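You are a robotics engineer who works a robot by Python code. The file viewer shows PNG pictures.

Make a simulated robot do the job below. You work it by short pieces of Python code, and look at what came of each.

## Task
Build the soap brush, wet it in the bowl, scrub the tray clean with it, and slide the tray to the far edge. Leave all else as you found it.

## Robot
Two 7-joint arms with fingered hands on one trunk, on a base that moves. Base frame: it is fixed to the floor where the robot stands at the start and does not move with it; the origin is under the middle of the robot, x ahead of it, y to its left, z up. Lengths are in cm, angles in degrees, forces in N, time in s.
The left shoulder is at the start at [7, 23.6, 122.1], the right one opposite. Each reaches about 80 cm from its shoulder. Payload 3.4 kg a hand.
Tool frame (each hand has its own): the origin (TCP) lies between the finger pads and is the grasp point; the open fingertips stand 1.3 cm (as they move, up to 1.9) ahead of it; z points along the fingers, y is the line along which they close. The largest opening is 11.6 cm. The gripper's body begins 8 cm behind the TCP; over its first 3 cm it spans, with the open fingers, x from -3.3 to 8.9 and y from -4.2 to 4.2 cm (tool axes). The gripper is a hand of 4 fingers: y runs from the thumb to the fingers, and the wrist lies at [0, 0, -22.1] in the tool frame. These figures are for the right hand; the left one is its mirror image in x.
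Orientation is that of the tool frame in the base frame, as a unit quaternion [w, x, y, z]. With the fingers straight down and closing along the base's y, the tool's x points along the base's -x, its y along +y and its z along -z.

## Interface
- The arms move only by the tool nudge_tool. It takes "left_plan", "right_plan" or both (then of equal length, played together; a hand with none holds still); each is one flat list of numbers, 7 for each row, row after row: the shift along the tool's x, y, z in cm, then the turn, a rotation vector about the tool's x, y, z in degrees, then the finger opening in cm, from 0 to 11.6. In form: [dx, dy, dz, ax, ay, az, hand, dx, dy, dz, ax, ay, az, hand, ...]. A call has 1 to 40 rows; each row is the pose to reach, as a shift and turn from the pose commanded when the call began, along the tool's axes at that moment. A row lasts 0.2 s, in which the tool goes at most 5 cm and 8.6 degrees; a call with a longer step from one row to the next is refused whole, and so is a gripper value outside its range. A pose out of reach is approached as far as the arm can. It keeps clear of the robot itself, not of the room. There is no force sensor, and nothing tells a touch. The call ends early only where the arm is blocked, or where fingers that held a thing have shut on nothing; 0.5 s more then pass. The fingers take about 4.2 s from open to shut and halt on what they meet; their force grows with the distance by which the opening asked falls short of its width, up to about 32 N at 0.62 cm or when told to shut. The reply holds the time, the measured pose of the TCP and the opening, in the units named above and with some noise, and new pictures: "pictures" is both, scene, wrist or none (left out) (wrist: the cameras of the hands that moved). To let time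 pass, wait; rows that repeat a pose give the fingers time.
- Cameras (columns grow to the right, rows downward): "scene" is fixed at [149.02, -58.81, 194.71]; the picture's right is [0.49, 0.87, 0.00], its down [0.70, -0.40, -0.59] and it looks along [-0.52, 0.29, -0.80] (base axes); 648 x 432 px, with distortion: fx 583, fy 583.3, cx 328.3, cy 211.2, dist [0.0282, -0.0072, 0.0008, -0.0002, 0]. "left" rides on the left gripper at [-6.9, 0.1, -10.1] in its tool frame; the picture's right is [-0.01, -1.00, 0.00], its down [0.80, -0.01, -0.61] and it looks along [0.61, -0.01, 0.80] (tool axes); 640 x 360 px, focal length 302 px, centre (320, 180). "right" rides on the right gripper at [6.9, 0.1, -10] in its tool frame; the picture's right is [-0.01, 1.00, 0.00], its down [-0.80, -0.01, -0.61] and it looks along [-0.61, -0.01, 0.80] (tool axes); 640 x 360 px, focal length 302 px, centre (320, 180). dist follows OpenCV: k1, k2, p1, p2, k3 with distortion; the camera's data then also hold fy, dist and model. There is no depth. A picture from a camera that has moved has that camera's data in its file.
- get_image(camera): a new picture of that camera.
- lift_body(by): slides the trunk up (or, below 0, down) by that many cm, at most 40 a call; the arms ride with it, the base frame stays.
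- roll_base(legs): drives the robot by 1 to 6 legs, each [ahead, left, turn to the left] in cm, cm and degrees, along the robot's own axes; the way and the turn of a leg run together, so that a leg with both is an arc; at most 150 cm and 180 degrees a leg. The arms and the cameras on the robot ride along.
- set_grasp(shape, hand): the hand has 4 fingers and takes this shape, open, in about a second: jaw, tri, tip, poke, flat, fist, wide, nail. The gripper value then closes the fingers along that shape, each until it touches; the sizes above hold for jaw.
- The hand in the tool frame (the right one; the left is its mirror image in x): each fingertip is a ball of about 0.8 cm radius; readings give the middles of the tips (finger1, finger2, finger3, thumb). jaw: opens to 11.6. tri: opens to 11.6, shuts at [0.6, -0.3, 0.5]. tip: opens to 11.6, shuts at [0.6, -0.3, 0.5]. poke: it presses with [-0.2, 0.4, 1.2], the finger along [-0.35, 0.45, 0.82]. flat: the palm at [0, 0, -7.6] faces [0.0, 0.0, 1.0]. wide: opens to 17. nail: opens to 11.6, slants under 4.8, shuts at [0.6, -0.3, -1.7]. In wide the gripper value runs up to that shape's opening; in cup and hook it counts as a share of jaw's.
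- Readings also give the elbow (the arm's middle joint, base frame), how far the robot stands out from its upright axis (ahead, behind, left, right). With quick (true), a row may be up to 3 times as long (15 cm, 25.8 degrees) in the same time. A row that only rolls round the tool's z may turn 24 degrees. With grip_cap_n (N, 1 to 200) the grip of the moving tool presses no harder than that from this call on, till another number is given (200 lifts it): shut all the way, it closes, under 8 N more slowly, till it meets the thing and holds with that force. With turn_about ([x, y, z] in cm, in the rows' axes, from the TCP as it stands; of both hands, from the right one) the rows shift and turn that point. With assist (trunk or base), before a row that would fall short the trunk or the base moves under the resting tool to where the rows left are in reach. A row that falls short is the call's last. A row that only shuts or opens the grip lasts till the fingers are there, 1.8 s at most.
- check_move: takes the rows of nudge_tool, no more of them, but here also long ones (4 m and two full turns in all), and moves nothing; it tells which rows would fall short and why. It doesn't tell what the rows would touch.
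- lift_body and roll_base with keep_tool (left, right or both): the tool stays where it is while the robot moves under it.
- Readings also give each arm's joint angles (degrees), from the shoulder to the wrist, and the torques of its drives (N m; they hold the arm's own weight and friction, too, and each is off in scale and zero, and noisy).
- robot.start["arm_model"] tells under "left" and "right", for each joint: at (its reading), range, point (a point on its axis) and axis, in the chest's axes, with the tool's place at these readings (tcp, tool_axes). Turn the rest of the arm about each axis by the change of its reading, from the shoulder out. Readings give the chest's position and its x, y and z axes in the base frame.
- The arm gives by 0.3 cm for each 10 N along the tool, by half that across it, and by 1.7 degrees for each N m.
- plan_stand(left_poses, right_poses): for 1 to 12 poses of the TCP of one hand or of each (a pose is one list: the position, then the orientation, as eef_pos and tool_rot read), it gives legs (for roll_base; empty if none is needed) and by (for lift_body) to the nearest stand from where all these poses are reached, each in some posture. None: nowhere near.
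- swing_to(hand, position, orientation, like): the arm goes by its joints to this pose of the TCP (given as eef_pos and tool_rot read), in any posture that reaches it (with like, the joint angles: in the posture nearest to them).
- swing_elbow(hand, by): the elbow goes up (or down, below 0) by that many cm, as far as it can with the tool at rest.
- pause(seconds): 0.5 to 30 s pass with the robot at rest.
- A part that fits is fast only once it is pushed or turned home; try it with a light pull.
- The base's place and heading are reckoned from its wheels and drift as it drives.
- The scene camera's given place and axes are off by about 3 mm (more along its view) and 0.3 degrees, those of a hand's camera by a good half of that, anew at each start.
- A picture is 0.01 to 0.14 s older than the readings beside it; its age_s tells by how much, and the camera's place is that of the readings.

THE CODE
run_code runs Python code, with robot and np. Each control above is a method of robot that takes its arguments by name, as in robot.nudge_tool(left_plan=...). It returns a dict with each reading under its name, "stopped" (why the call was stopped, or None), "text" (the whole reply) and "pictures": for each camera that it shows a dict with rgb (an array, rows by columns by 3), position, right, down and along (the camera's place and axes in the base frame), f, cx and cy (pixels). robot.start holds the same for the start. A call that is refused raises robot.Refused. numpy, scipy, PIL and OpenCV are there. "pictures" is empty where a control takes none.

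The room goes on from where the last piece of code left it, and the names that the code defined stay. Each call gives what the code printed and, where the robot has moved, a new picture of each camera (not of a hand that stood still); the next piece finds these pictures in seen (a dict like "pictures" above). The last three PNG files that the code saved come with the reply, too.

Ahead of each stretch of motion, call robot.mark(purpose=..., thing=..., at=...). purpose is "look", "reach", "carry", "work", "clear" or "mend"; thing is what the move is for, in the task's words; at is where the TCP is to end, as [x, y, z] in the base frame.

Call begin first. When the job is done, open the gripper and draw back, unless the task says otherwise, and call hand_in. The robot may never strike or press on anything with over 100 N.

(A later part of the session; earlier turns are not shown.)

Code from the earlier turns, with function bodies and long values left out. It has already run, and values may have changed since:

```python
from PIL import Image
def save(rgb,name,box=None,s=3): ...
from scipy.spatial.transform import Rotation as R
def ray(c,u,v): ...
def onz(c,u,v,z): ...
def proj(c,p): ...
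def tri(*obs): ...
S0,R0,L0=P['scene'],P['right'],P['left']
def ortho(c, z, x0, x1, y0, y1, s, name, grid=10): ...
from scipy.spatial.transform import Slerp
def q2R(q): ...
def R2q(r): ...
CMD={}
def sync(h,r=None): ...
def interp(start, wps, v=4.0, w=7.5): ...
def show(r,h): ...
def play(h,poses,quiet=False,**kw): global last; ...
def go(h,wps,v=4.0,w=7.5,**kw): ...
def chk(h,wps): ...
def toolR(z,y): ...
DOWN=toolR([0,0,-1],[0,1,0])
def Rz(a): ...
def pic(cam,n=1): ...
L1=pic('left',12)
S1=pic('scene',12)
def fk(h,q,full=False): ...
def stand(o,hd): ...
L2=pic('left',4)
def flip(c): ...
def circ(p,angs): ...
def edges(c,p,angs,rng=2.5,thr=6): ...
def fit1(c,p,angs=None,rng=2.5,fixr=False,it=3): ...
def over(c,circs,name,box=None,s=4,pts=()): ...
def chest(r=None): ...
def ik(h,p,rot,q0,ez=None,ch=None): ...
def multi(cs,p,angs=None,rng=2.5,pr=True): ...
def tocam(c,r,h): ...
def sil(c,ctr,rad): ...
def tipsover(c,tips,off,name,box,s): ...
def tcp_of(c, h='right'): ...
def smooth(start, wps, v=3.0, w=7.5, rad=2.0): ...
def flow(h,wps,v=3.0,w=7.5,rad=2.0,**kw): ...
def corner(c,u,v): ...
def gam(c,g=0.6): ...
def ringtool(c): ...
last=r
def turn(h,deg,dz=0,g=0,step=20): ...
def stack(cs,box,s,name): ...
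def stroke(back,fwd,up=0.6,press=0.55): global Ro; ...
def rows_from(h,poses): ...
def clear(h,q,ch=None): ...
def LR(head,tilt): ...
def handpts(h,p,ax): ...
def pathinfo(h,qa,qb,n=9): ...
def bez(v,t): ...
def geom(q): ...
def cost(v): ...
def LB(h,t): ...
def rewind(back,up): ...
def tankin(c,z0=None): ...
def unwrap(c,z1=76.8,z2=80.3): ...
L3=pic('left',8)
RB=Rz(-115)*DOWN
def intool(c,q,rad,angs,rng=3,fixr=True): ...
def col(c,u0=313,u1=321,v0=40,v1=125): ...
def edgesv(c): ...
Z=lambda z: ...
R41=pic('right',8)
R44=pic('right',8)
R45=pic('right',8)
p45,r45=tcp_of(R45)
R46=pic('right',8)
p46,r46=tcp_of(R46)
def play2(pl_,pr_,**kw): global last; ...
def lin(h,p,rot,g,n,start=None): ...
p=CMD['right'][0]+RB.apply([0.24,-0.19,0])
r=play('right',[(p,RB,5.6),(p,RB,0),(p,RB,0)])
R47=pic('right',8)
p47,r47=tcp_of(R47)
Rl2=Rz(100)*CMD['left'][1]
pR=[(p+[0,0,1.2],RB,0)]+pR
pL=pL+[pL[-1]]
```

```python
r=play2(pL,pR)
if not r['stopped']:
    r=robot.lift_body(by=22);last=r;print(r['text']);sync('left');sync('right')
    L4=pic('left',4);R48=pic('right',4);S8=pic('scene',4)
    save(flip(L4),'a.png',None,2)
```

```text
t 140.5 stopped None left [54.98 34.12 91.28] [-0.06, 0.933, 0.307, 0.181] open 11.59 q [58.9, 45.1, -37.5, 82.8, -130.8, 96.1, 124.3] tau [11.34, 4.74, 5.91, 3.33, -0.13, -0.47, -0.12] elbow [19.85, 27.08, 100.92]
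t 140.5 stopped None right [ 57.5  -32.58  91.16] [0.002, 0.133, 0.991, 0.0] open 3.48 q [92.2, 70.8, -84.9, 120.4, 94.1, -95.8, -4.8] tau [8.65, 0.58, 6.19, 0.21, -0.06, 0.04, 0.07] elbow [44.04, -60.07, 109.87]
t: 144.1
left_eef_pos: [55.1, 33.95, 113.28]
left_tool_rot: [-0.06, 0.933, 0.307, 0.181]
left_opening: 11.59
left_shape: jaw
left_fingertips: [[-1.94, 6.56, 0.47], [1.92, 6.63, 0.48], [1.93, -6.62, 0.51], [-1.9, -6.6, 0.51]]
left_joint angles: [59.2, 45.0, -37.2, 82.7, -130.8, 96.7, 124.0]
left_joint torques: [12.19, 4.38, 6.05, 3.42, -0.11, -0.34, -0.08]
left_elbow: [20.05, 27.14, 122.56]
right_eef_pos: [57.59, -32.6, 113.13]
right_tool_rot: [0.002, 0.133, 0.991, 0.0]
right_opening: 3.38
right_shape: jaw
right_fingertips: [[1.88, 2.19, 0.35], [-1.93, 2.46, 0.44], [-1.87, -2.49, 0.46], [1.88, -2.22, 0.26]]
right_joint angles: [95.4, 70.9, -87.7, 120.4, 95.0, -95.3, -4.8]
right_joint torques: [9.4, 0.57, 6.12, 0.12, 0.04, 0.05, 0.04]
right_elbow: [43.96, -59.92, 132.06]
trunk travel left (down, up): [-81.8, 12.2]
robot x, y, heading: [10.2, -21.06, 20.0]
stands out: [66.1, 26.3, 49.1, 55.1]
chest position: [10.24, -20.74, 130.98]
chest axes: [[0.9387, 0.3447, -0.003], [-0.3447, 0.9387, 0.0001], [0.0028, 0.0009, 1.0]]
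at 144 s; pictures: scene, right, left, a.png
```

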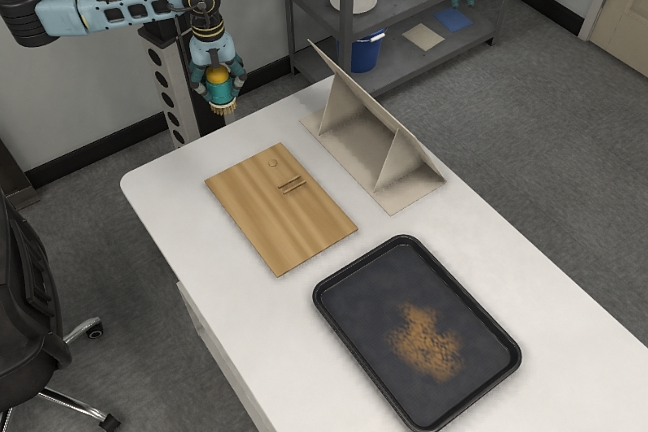

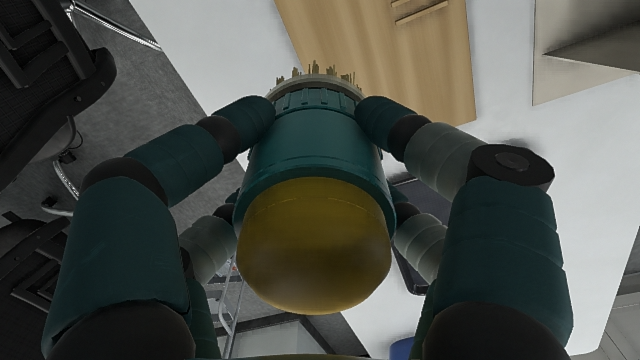

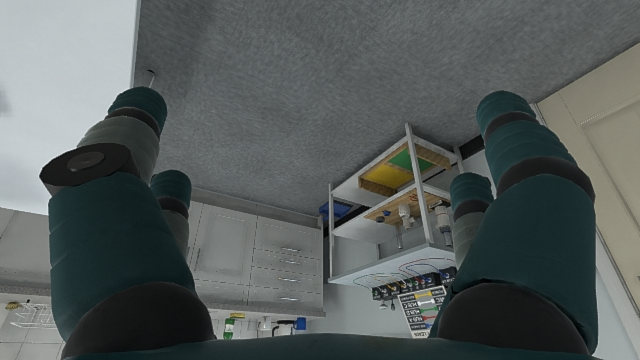

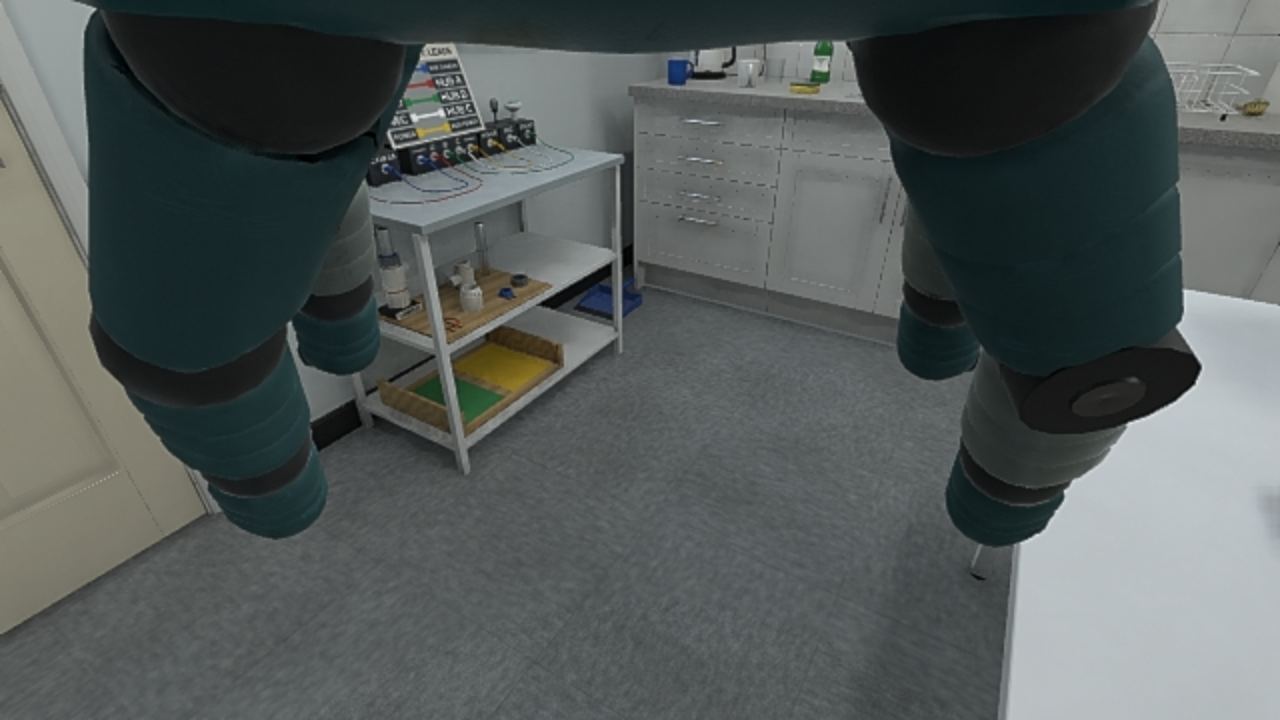

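```python
def legs_to(wps,start=None):
    cur=np.array(start or last['robot x, y, heading'],float);legs=[];tr=[]
    for w_ in wps:
        w_=np.array(w_,float);th=np.radians(w_[2]-cur[2]);s=np.sinc(th/2/np.pi)
        v=Rz(-(cur[2]+np.degrees(th)/2)).apply([*(w_[:2]-cur[:2]),0])[:2]/s
        legs.append([round(float(v[0]),1),round(float(v[1]),1),round(float(np.degrees(th)),1)])
        for t in np.linspace(0,1,21):
            d=Rz(cur[2]+np.degrees(th)*t/2).apply([*(v*t*np.sinc(th*t/2/np.pi)),0])[:2];tr.append([*(cur[:2]+d),cur[2]+np.degrees(th)*t])
        cur=w_
    return legs,np.array(tr)
def baseclear(tr,pts):
    out=[]
    for x,y,h_ in tr:
        q=Rz(-h_).apply(np.c_[np.array(pts)-[x,y],np.zeros(len(pts))])[:,:2]
        out.append(np.linalg.norm(np.maximum(0,np.abs(q)-[15.3,12.5]),axis=1).min()-11)
    return round(min(out),1)
OBS=dict(leg=[(35.8,9.3),(36.3,5.6),(39.7,9.7)],shelf=[(-18.4-0.11*t,43.9+t) for t in range(0,100,4)]+[(-18.4-t,43.9-.1*t) for t in range(0,40,4)],trolley=[(44.6+t,-13.5+.1*t) for t in range(0,135,3)]+[(44.6+.12*t,-13.5-t) for t in range(0,42,3)],farleg=[(175,22),(174.6,26),(179,22.5),(178.6,26.5)])
legs,tr=legs_to([(-3,-4,-8),(-3,11,-33),(24,50,-33),(95,55,-65)]);print(legs,{k:baseclear(tr,v) for k,v in OBS.items()});print(tr[::7])
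```

```text
[[-11.5, 18.5, -28.0], [-5.3, 14.2, -25.0], [1.4, 47.4, 0.0], [43.4, 57.6, -32.0]] {'leg': np.float64(6.2), 'shelf': np.float64(4.7), 'trolley': np.float64(6.3), 'farleg': np.float64(54.1)}
[[ 10.2  -21.06  20.  ]
 [  4.65 -15.85  10.2 ]
 [  0.06  -9.77   0.4 ]
 [ -3.    -4.    -8.  ]
 [ -3.75   1.23 -16.75]
 [ -3.69   6.52 -25.5 ]
 [ -3.    11.   -33.  ]
 [  6.45  24.65 -33.  ]
 [ 15.9   38.3  -33.  ]
 [ 24.    50.   -33.  ]
 [ 48.4   56.28 -44.2 ]
 [ 73.56  57.7  -55.4 ]]
at 144 s; pictures: none, as the robot has not moved
```

```python
legs,tr=legs_to([(-3,-4,-8),(-2.4,10.7,-33),(24.6,49.7,-33),(95,55,-65)]);print({k:baseclear(tr,v) for k,v in OBS.items()})
r=robot.roll_base(legs=legs);last=r;print(r['text']);sync('left');sync('right')
L5=pic('left',8);R49=pic('right',4);S9=pic('scene',4)
save(flip(L5),'a.png',None,2.5)
```

```text
{'leg': np.float64(5.6), 'shelf': np.float64(5.4), 'trolley': np.float64(6.3), 'farleg': np.float64(54.1)}
t: 198.2
left_eef_pos: [153.79, 16.55, 113.28]
left_tool_rot: [0.075, 0.898, -0.396, 0.173]
left_opening: 11.59
left_shape: jaw
left_fingertips: [[-1.94, 6.56, 0.47], [1.92, 6.63, 0.48], [1.93, -6.62, 0.51], [-1.9, -6.6, 0.51]]
left_joint angles: [59.3, 45.0, -37.2, 82.7, -130.8, 96.7, 124.1]
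left_joint torques: [11.99, 3.81, 5.86, 3.11, -0.13, -0.39, -0.1]
left_elbow: [143.34, 51.2, 122.49]
right_eef_pos: [87.95, 7.1, 113.24]
right_tool_rot: [0.001, 0.761, 0.649, -0.002]
right_opening: 3.38
right_shape: jaw
right_fingertips: [[1.88, 2.19, 0.35], [-1.93, 2.46, 0.44], [-1.87, -2.49, 0.46], [1.9, -2.21, 0.41]]
right_joint angles: [95.4, 70.9, -87.7, 120.4, 95.1, -95.4, -4.7]
right_joint torques: [8.91, -0.08, 6.16, -0.08, 0.0, 0.08, 0.04]
right_elbow: [58.97, 17.32, 132.52]
trunk travel left (down, up): [-81.7, 12.3]
robot x, y, heading: [94.33, 55.75, -63.5]
stands out: [66.1, 26.3, 49.1, 55.0]
chest position: [94.46, 55.26, 131.11]
chest axes: [[0.4423, -0.8969, -0.0028], [0.8969, 0.4423, 0.0001], [0.0012, -0.0026, 1.0]]
at 198 s; pictures: scene, right, left, a.png
```

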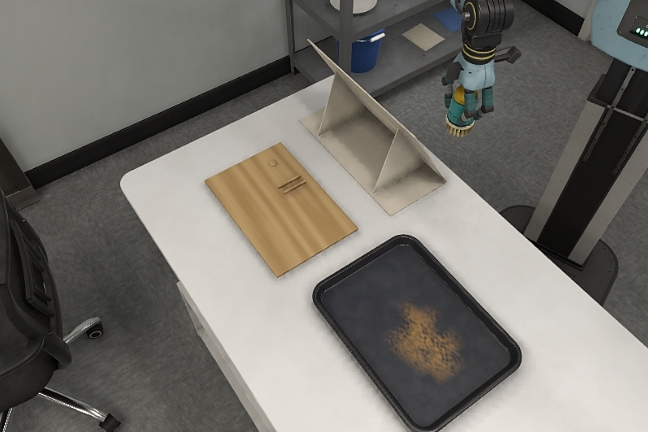

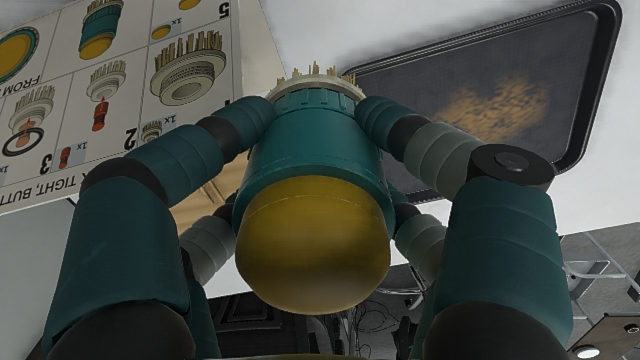

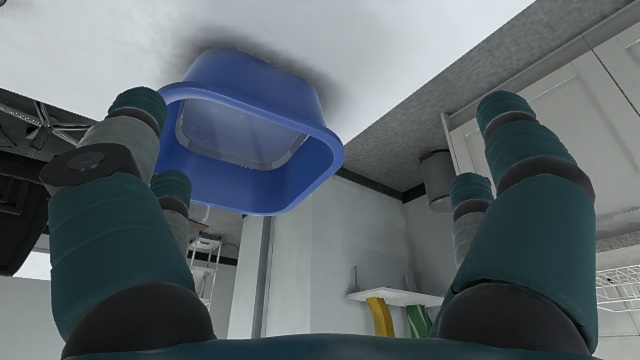

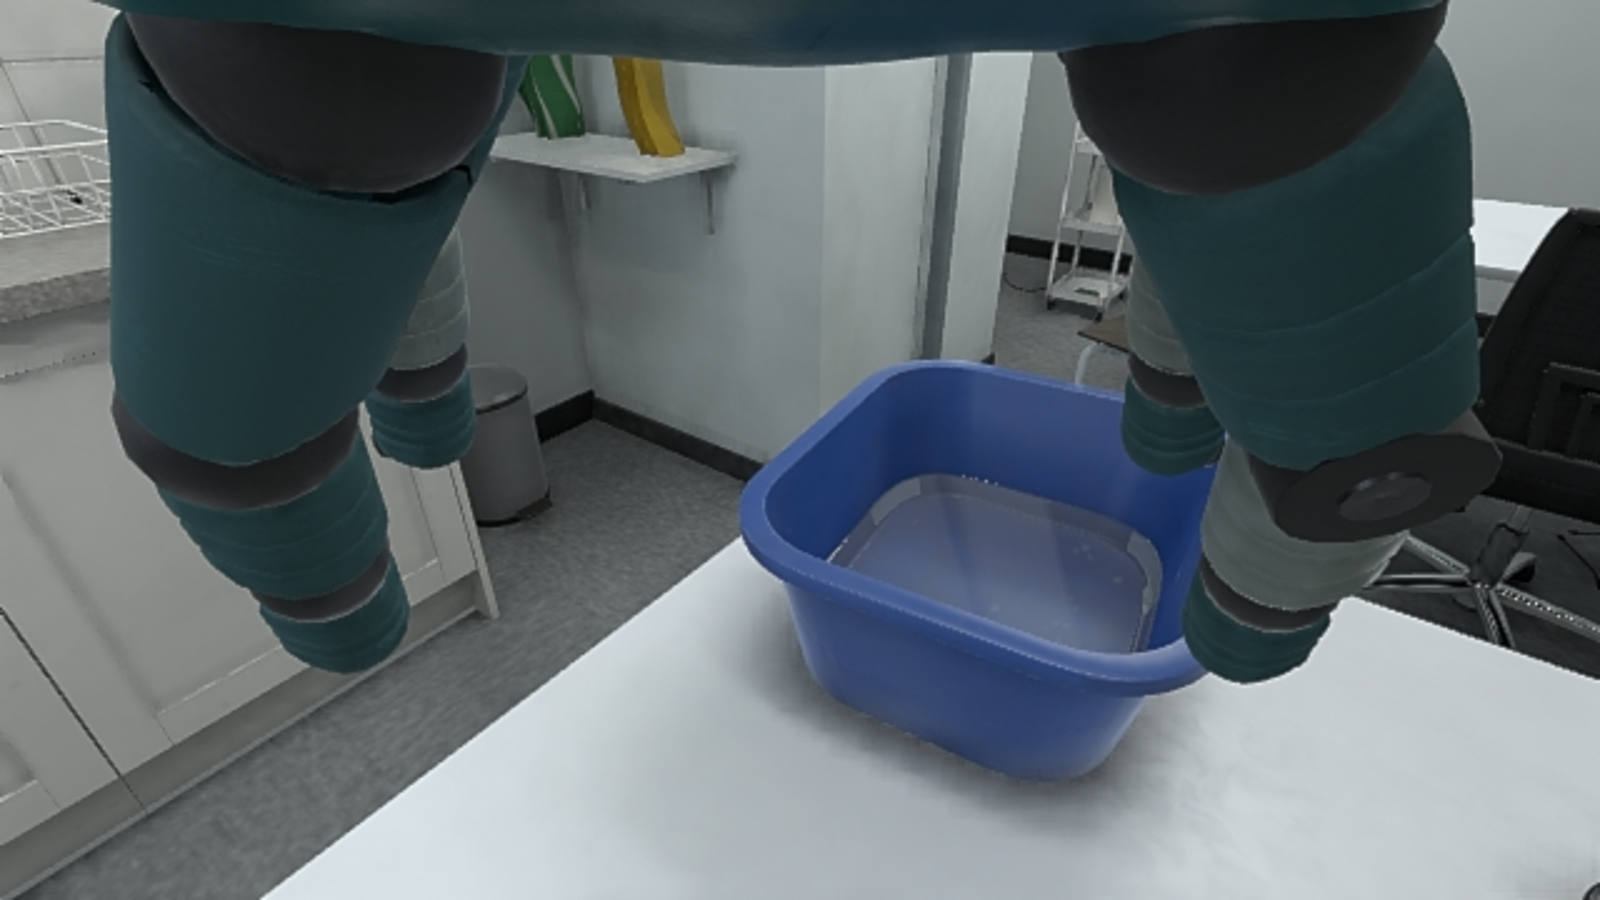

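```python
ortho(L5,75.5,130,215,-65,20,9,'a.png',5)
ortho(R49,76,70,140,-40,25,12,'b.png',5)
ortho(S9,76,70,140,-40,25,12,'c.png',5)
F5=lambda u,v:(639.5-u/2.5,359.5-v/2.5)
for z in (86,88,90):
    print(z,[onz(L5,*F5(u,v),z)[:2] for u,v in ((742,505),(930,360),(1130,685),(1120,392),(900,600),(830,410))])
print('rim z from earlier views',[ (onz(L2,639,287,z)[:2],onz(L2,600,297,z)[:2],onz(L1,632,283,z)[:2]) for z in (86,88,90)])
```

```text
86 [array([183.32,  -8.62]), array([188.38, -41.94]), array([153.65, -11.4 ]), array([169.75, -48.43]), array([167.71,  -8.19]), array([188.72, -25.46])]
88 [array([181.18,  -6.7 ]), array([185.94, -38.06]), array([153.25,  -9.32]), array([168.41, -44.17]), array([166.49,  -6.3 ]), array([186.27, -22.55])]
90 [array([179.04,  -4.78]), array([183.51, -34.18]), array([152.86,  -7.23]), array([167.07, -39.91]), array([165.26,  -4.4 ]), array([183.81, -19.64])]
rim z from earlier views [(array([201.35, -13.52]), array([212.78, -30.86]), array([173.08, -53.52])), (array([187.43,  -9.03]), array([197.82, -24.8 ]), array([162.4 , -45.01])), (array([173.51,  -4.54]), array([182.87, -18.74]), array([151.73, -36.5 ]))]
at 198 s; pictures: a.png, b.png, c.png
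```

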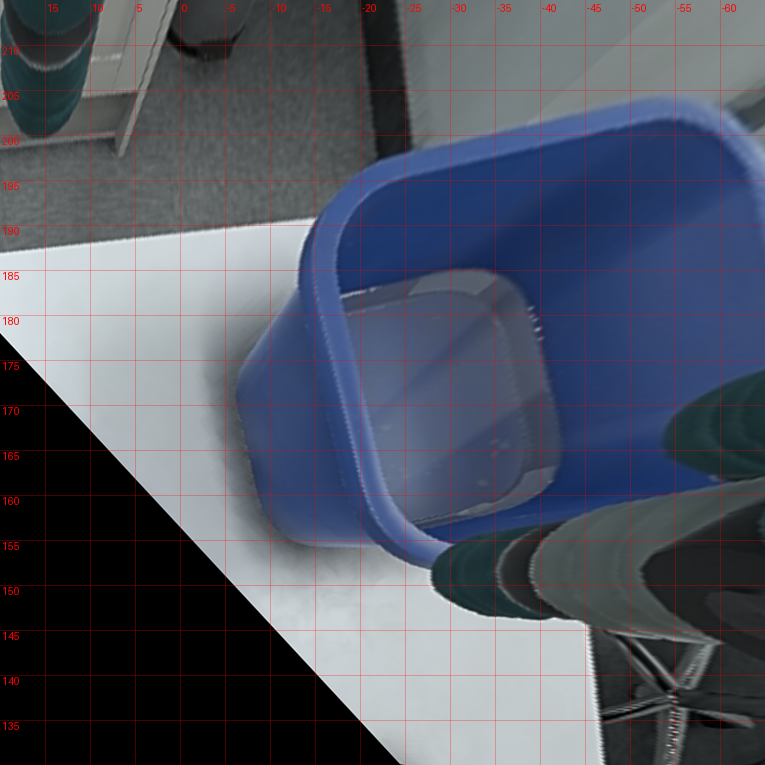

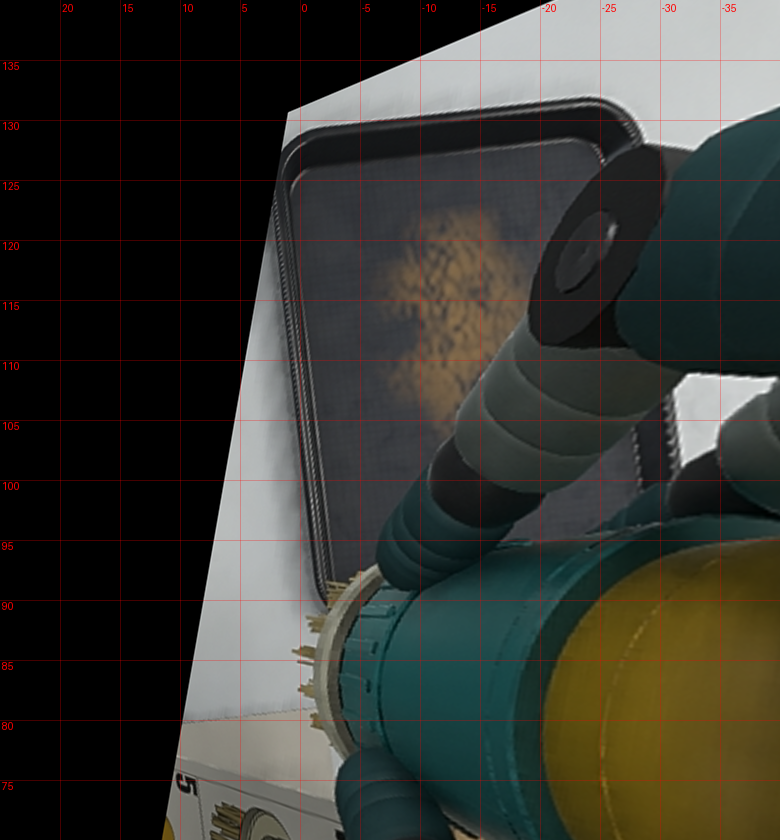

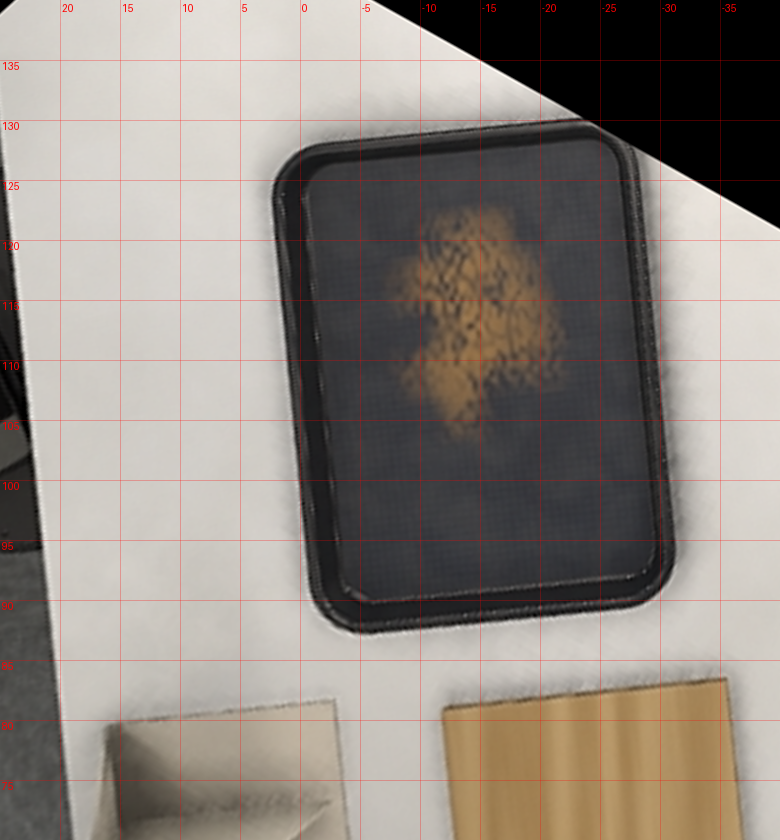

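```python
legs,tr=legs_to([(138,35.5,-47)]);print(legs,{k:baseclear(tr,v) for k,v in OBS.items()},tr[::5])
robot.mark(purpose="carry",thing="soap brush to the bowl",at=[165,-19.5,98])
r=robot.roll_base(legs=legs);last=r;print(r['stopped'],r['robot x, y, heading']);show(r,'right');sync('left');sync('right')
R50=pic('right',6);L6=pic('left',6)
def heading(rot): v=rot.apply([-1,0,0]);return np.degrees(np.arctan2(v[1],v[0]))
print(heading(CMD['right'][1]))
save(flip(R50),'a.png',None,2)
```

```text
[[41.7, 24.4, 16.5]] {'leg': np.float64(46.0), 'shelf': np.float64(85.3), 'trolley': np.float64(8.7), 'farleg': np.float64(7.3)} [[ 94.33  55.75 -63.5 ]
 [104.67  49.52 -59.38]
 [115.43  44.05 -55.25]
 [126.56  39.37 -51.12]
 [138.    35.5  -47.  ]]
None [137.39, 35.03, -47.0]
t 215.9 stopped None right [145.34 -13.11 113.21] [0.0, 0.658, 0.753, 0.0] open 3.42 q [95.4, 70.9, -87.7, 120.4, 95.1, -95.4, -4.7] tau [8.74, -0.29, 5.97, -0.26, 0.0, 0.11, 0.02] elbow [114.68, -11.39, 132.32]
-82.2963902376059
at 216 s; pictures: scene, right, left, a.png
```

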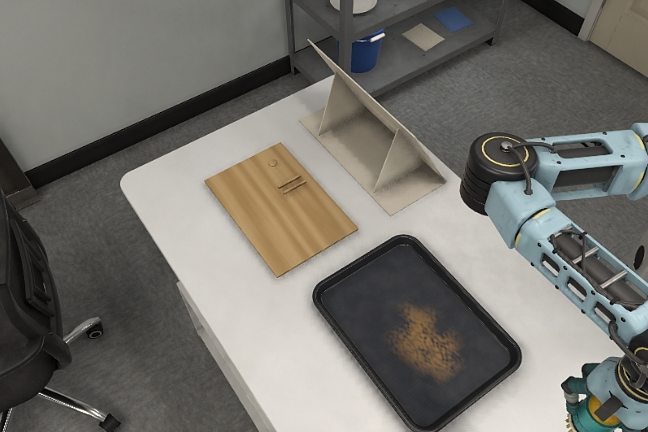

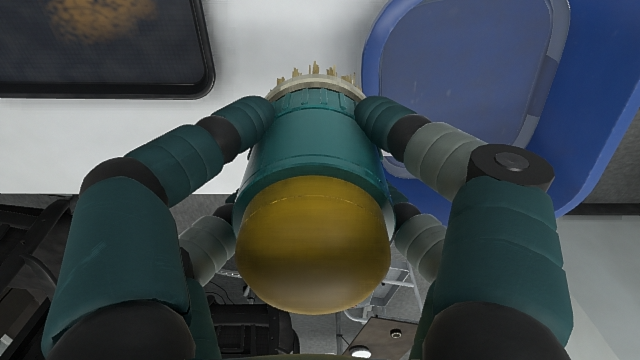

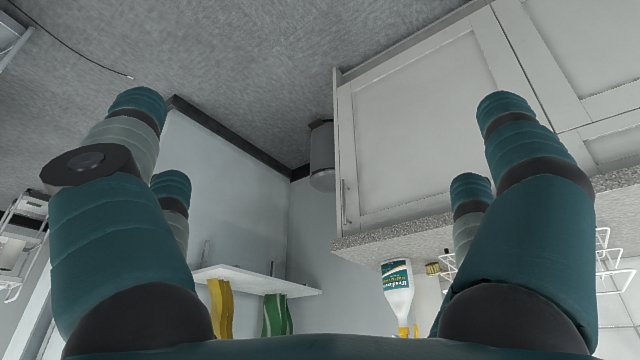

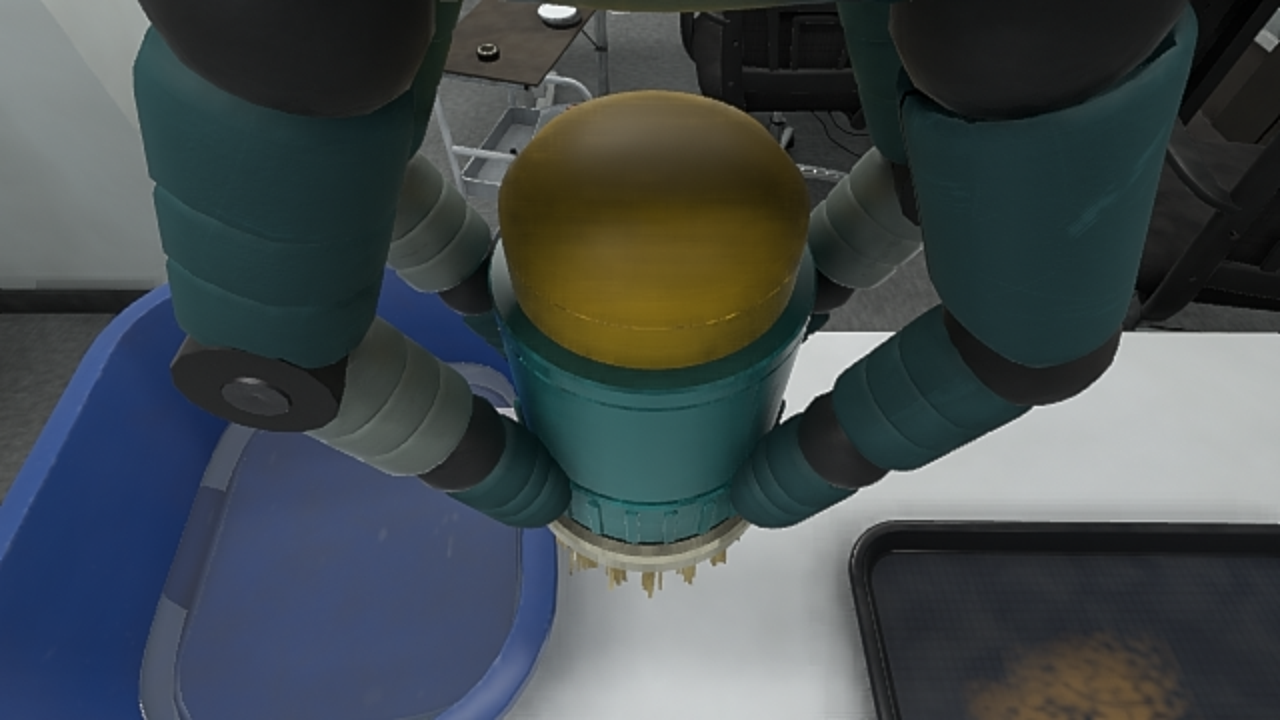

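```python
def blend(cs,z,box,s):
    ims=[]
    for c_ in cs:
        ortho(c_,z,*box,s,'tmp.jpg',5);ims.append(np.array(Image.open('tmp.jpg').convert('L')).astype(float))
    ims=[np.clip((x-20)*1.7,0,255) for x in ims]
    return np.stack([ims[0],ims[1],ims[1]],-1).astype(np.uint8)
box=(146,192,-44,0)
Image.fromarray(np.vstack([np.hstack([blend([L5,R50],z,box,13) for z in zs]) for zs in ((77.5,79,80.5),(87.5,89,90.5))])).save('a.png')
```

```text
at 216 s; pictures: a.png
```

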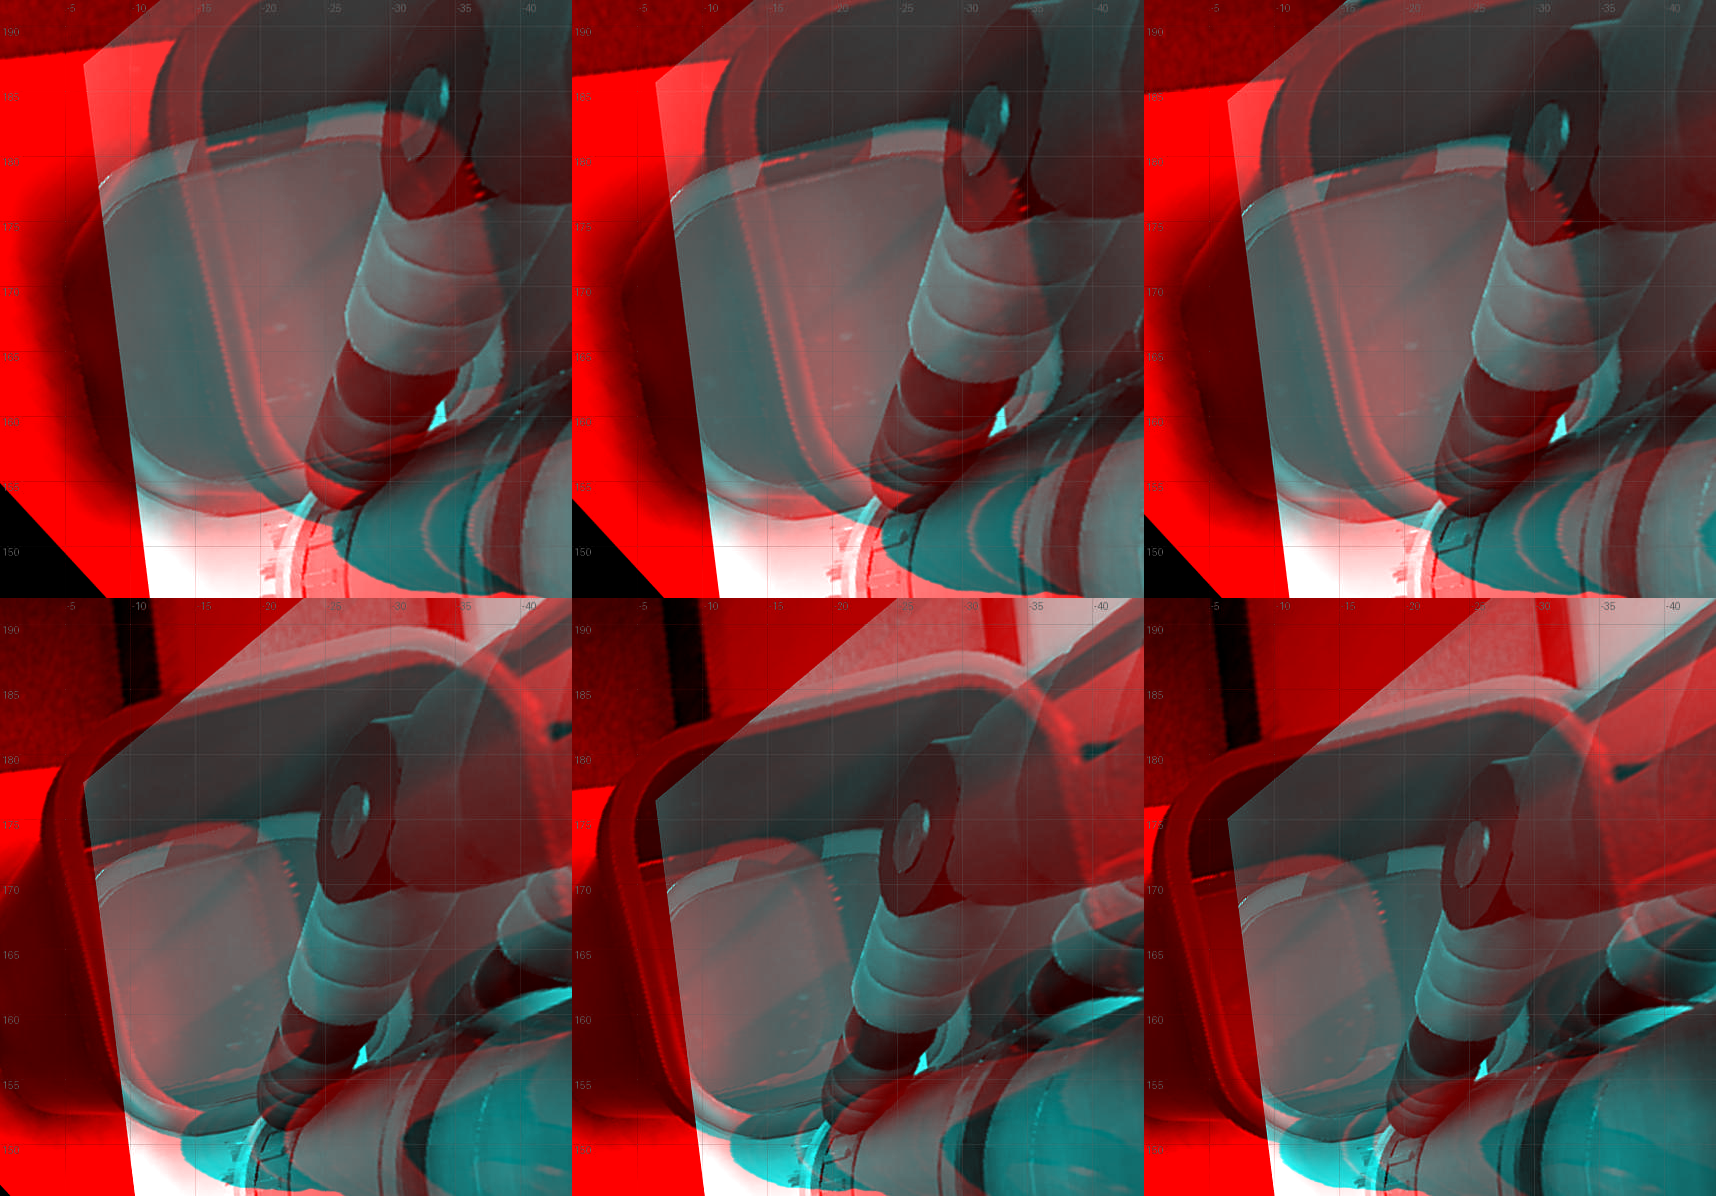

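```python
c,A=chest();hd=last['robot x, y, heading'][2]
def LT(hd,tilt):
    # left hand: fingers close along the heading, lean back by tilt, camera on the left
    f=Rz(hd).apply([1,0,0]);z=f*np.sin(np.radians(tilt))+np.array([0,0,-np.cos(np.radians(tilt))])
    return toolR(z,-f)
print(LT(hd,25).apply([-1,0,0]),Rz(hd).apply([0,1,0]))
pLr=c+A@[42,12,-17]
RD=Rz(-60)*DOWN
pL=lin('left',pLr,LT(hd,25),4.5,15);pR=lin('right',[165.8,-19.6,113.2],RD,0,8)
t=robot.check_move(left_plan=rows_from('left',pL),right_plan=rows_from('right',pR+[pR[-1]]*7))['text'];print(t)
if t.startswith('every'):
    r=play2(pL,pR)
    r=robot.lift_body(by=-17);last=r;show(r,'right');show(r,'left')
    CMD['right'][0]=CMD['right'][0]+[0,0,-17];CMD['left'][0]=CMD['left'][0]+[0,0,-17]
    R51=pic('right',6);L7=pic('left',6)
    print(robot.check_move(right_plan=rows_from('right',interp(CMD['right'],[([165.8,-19.6,81.2],RD,0)])))['text'])
    save(flip(L7),'a.png',None,2)
```

```text
[0.73 0.68 0.  ] [0.73 0.68 0.  ]
every row is in reach
left fingertips at the last pose, as now bent (base frame): [[172.8, 18.0, 110.6], [170.0, 15.4, 110.6], [178.2, 6.6, 116.2], [181.0, 9.2, 116.2]]
right fingertips at the last pose, as now bent (base frame): [[166.8, -16.8, 112.8], [169.0, -19.9, 112.8], [164.7, -22.4, 112.8], [163.0, -19.0, 112.8]]
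t 219.6 stopped None left [175.32  12.38 113.9 ] [0.081, -0.358, 0.909, -0.2] open 4.49 q [72.1, 44.0, -66.5, 132.9, -117.9, 103.3, 78.9] tau [9.19, 1.22, 6.29, 0.9, -0.31, -0.15, -0.14] elbow [186.28, 42.89, 125.41]
t 219.6 stopped None right [166.   -19.55 113.12] [0.003, 0.501, 0.865, 0.001] open 3.42 q [94.1, 25.1, -88.4, 61.6, 91.5, -94.2, -39.9] tau [16.16, 0.18, 5.89, 0.01, 0.07, 0.03, 0.0] elbow [136.11, -11.09, 132.72]
t 222.3 stopped None right [166.   -19.58  96.2 ] [0.003, 0.501, 0.865, 0.001] open 3.4 q [94.2, 25.0, -88.7, 61.5, 91.7, -94.1, -39.9] tau [15.31, 0.14, 5.46, -0.13, -0.01, 0.17, -0.01] elbow [136.39, -10.98, 116.2]
t 222.3 stopped None left [175.26  12.42  96.83] [0.079, -0.359, 0.908, -0.199] open 4.49 q [71.7, 44.1, -66.4, 132.7, -118.2, 103.2, 78.7] tau [8.47, 1.29, 5.9, 0.9, -0.39, -0.31, -0.12] elbow [186.47, 42.89, 108.37]
every row is in reach
right fingertips at the last pose, as now bent (base frame): [[166.8, -16.8, 80.8], [169.0, -19.9, 80.8], [164.7, -22.4, 80.8], [163.0, -19.0, 80.8]]
at 222 s; pictures: scene, right, left, a.png
```

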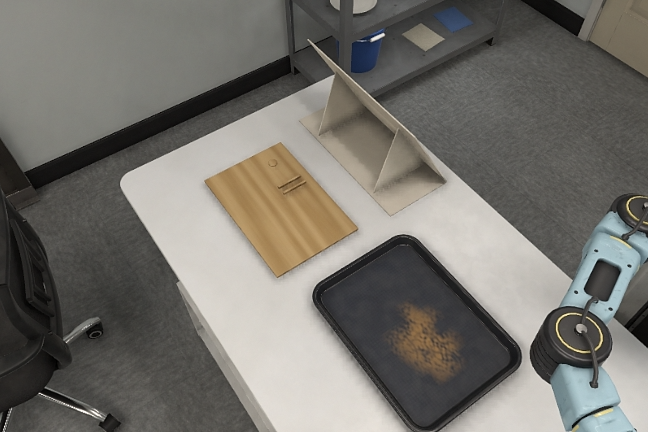

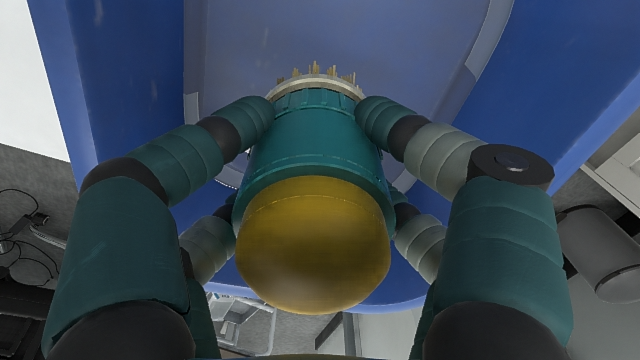

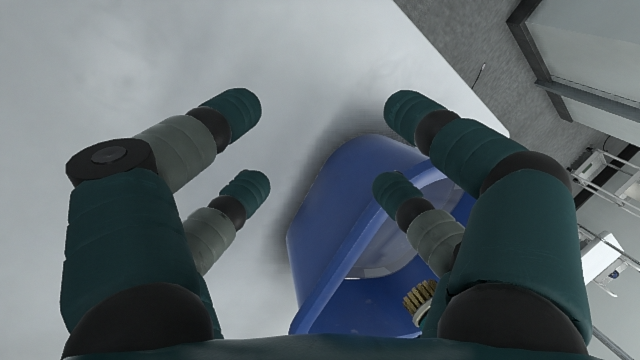

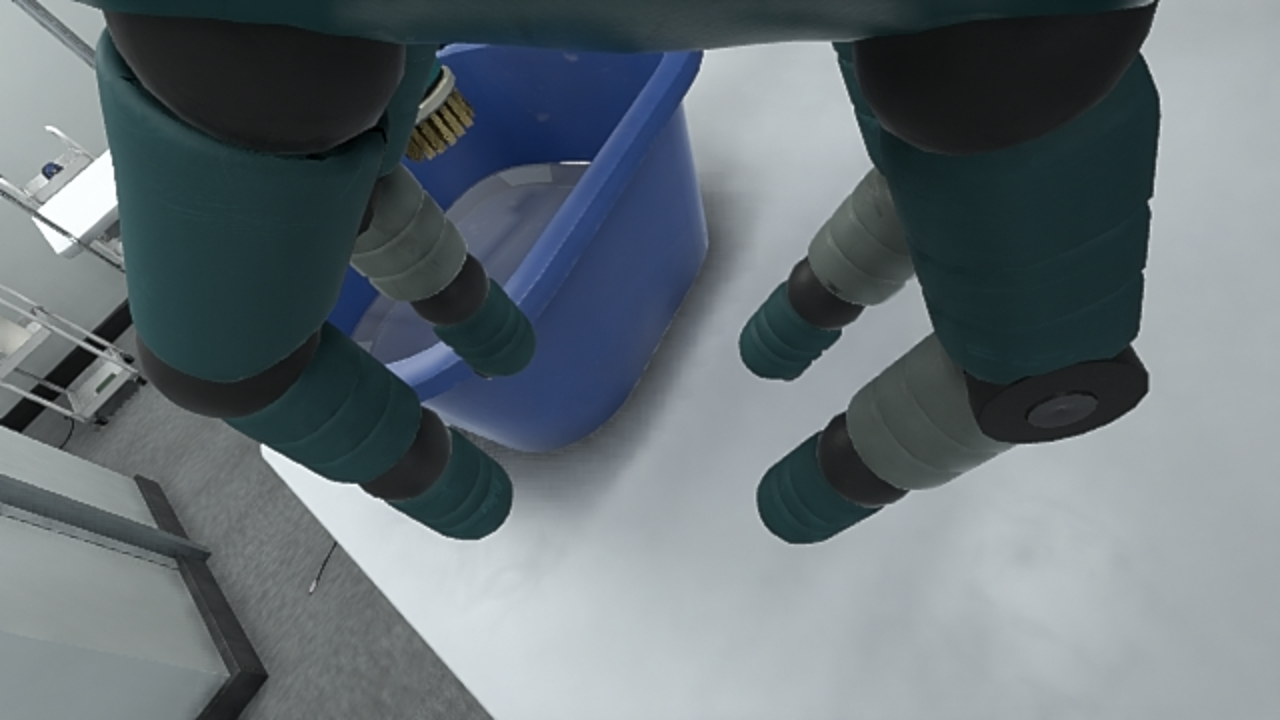

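```python
robot.mark(purpose="work",thing="wet the soap brush in the bowl",at=[166.2,-20,81.3])
r=go('right',[([166.2,-20,85],RD,0,2.3),([166.2,-20,81.3],RD,0,0.8)])
R52=pic('right',6);stack([R51,R52],(200,20,440,140),5,'a.png')
```

```text
t 225.1 stopped None right [166.27 -19.92  81.31] [0.003, 0.501, 0.865, 0.001] open 3.41 q [80.0, 21.2, -92.8, 54.0, 86.1, -78.9, -43.1] tau [15.2, 1.2, 4.9, 0.65, -0.01, 0.11, 0.03] elbow [137.68, -9.87, 109.75]
at 225 s; pictures: scene, right, a.png
```

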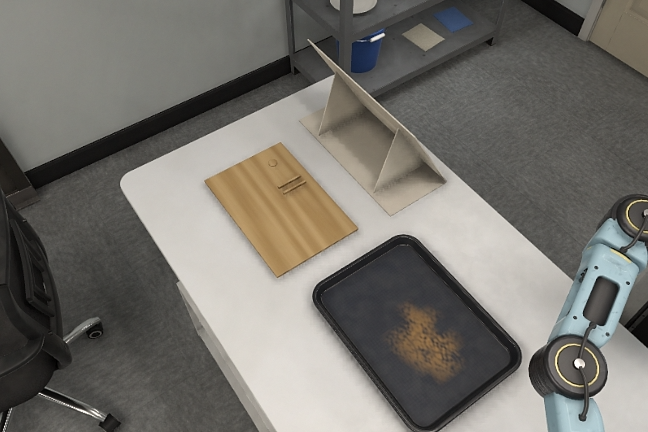

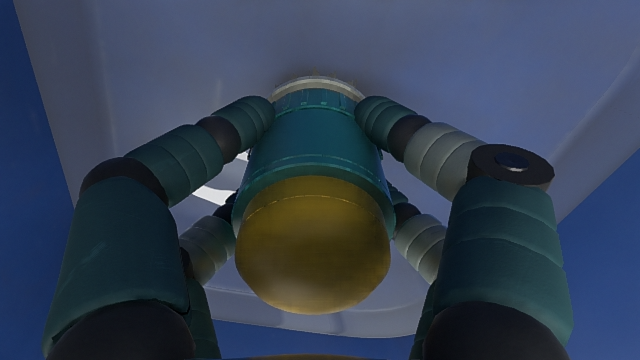

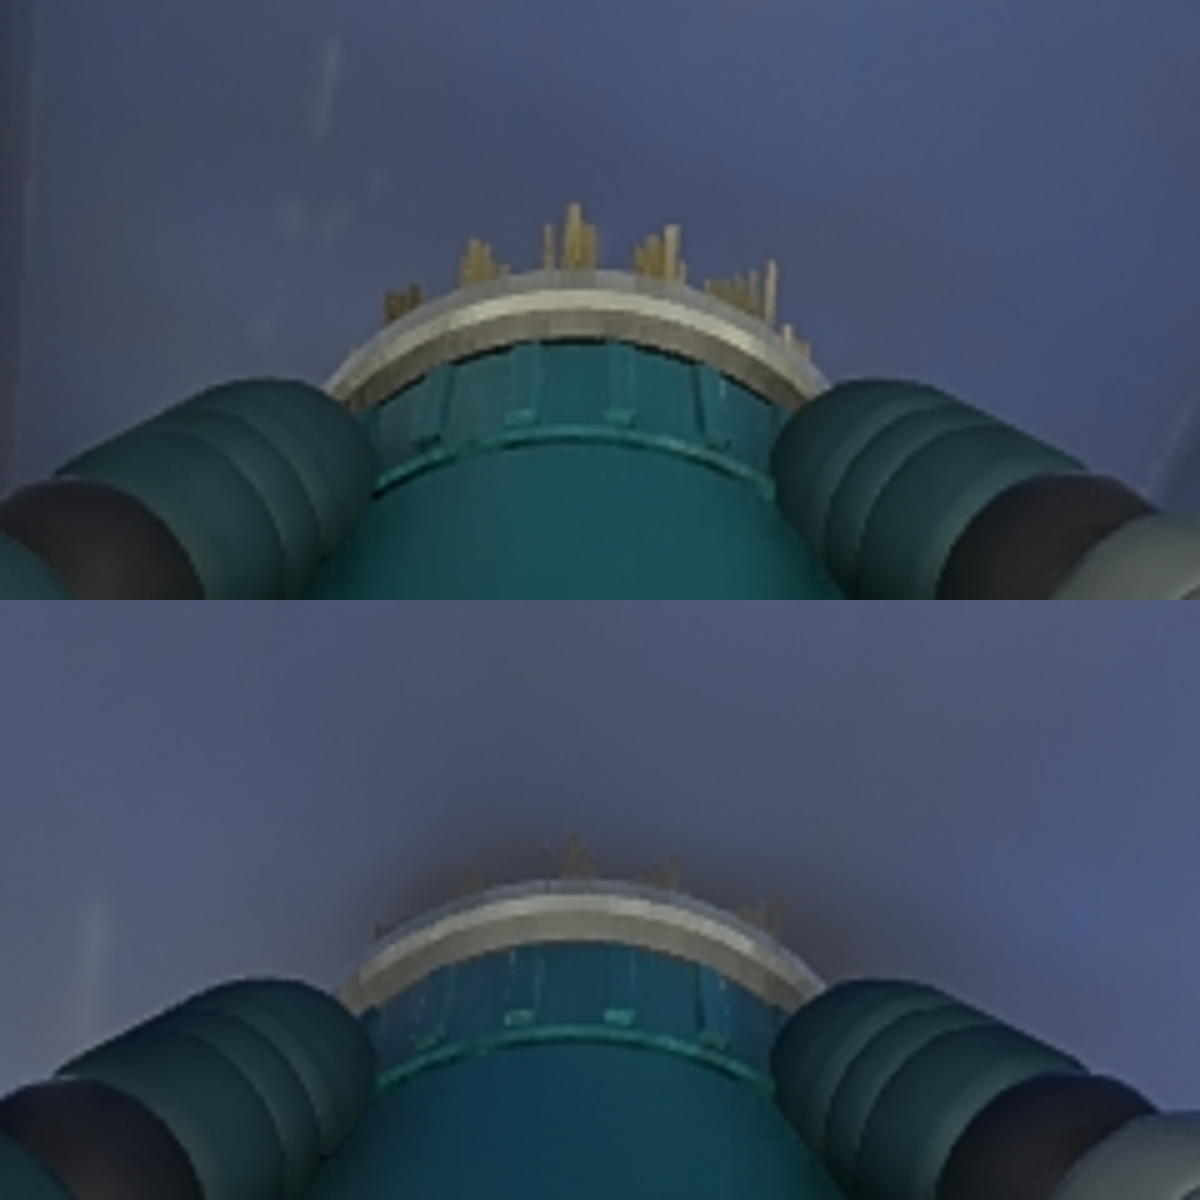

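```python
p=CMD['right'][0]
ps=[(p+[1.2*np.sin(a),1.2*(1-np.cos(a)),0],RD,0) for a in np.linspace(0,2*np.pi,15)[1:]]
ps+=interp((p,RD,0),[(p+[0,0,6.5],RD,0,1.1)])
r=play('right',ps)
r=robot.pause(seconds=2)
R53=pic('right',6);stack([R51,R53],(200,20,440,140),5,'a.png')
robot.mark(purpose="carry",thing="wet soap brush to the tray",at=[114,-14,82])
r=go('right',[([165,-19,96.5],RD,0,2.3)])
legs,tr=legs_to([(130,33.5,-84)]);print(legs,{k:baseclear(tr,v) for k,v in OBS.items()})
c,A=chest()
for x,y,h_ in tr[::4]:
    print([(Rz(h_).apply(A.T@(np.array(q_)-c))+[x,y,c[2]]).round() for q_ in (CMD['left'][0],CMD['right'][0],last['right_elbow'],last['left_elbow'])])
```

```text
t 229.8 stopped None right [166.33 -19.8   87.67] [0.003, 0.501, 0.865, 0.001] open 3.41 q [86.6, 23.8, -91.6, 58.9, 88.7, -85.4, -41.3] tau [16.26, 0.31, 5.43, 0.07, -0.01, 0.03, 0.01] elbow [137.14, -10.79, 112.48]
t 233.4 stopped None right [165.19 -18.93  96.44] [0.003, 0.501, 0.865, 0.001] open 3.41 q [95.1, 27.5, -89.1, 66.0, 92.6, -94.3, -37.9] tau [15.88, 0.67, 5.65, -0.22, 0.08, 0.03, 0.0] elbow [135.35, -11.64, 116.09]
[[-1.7, -7.5, -37.0]] {'leg': np.float64(68.8), 'shelf': np.float64(123.2), 'trolley': np.float64(8.0), 'farleg': np.float64(7.7)}
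[array([175.,  12.,  97.]), array([164., -19.,  97.]), array([135., -12., 116.]), array([186.,  42., 108.])]
[array([170.,   7.,  97.]), array([156., -23.,  97.]), array([127., -12., 116.]), array([185.,  36., 108.])]
[array([165.,   2.,  97.]), array([147., -25.,  97.]), array([120., -11., 116.]), array([183.,  29., 108.])]
[array([159.,  -2.,  97.]), array([138., -27.,  97.]), array([113.,  -9., 116.]), array([180.,  22., 108.])]
[array([153.,  -5.,  97.]), array([128., -27.,  97.]), array([106.,  -6., 116.]), array([177.,  16., 108.])]
[array([146.,  -7.,  97.]), array([119., -26.,  97.]), array([100.,  -2., 116.]), array([173.,  10., 108.])]
at 233 s; pictures: scene, right, a.png
```

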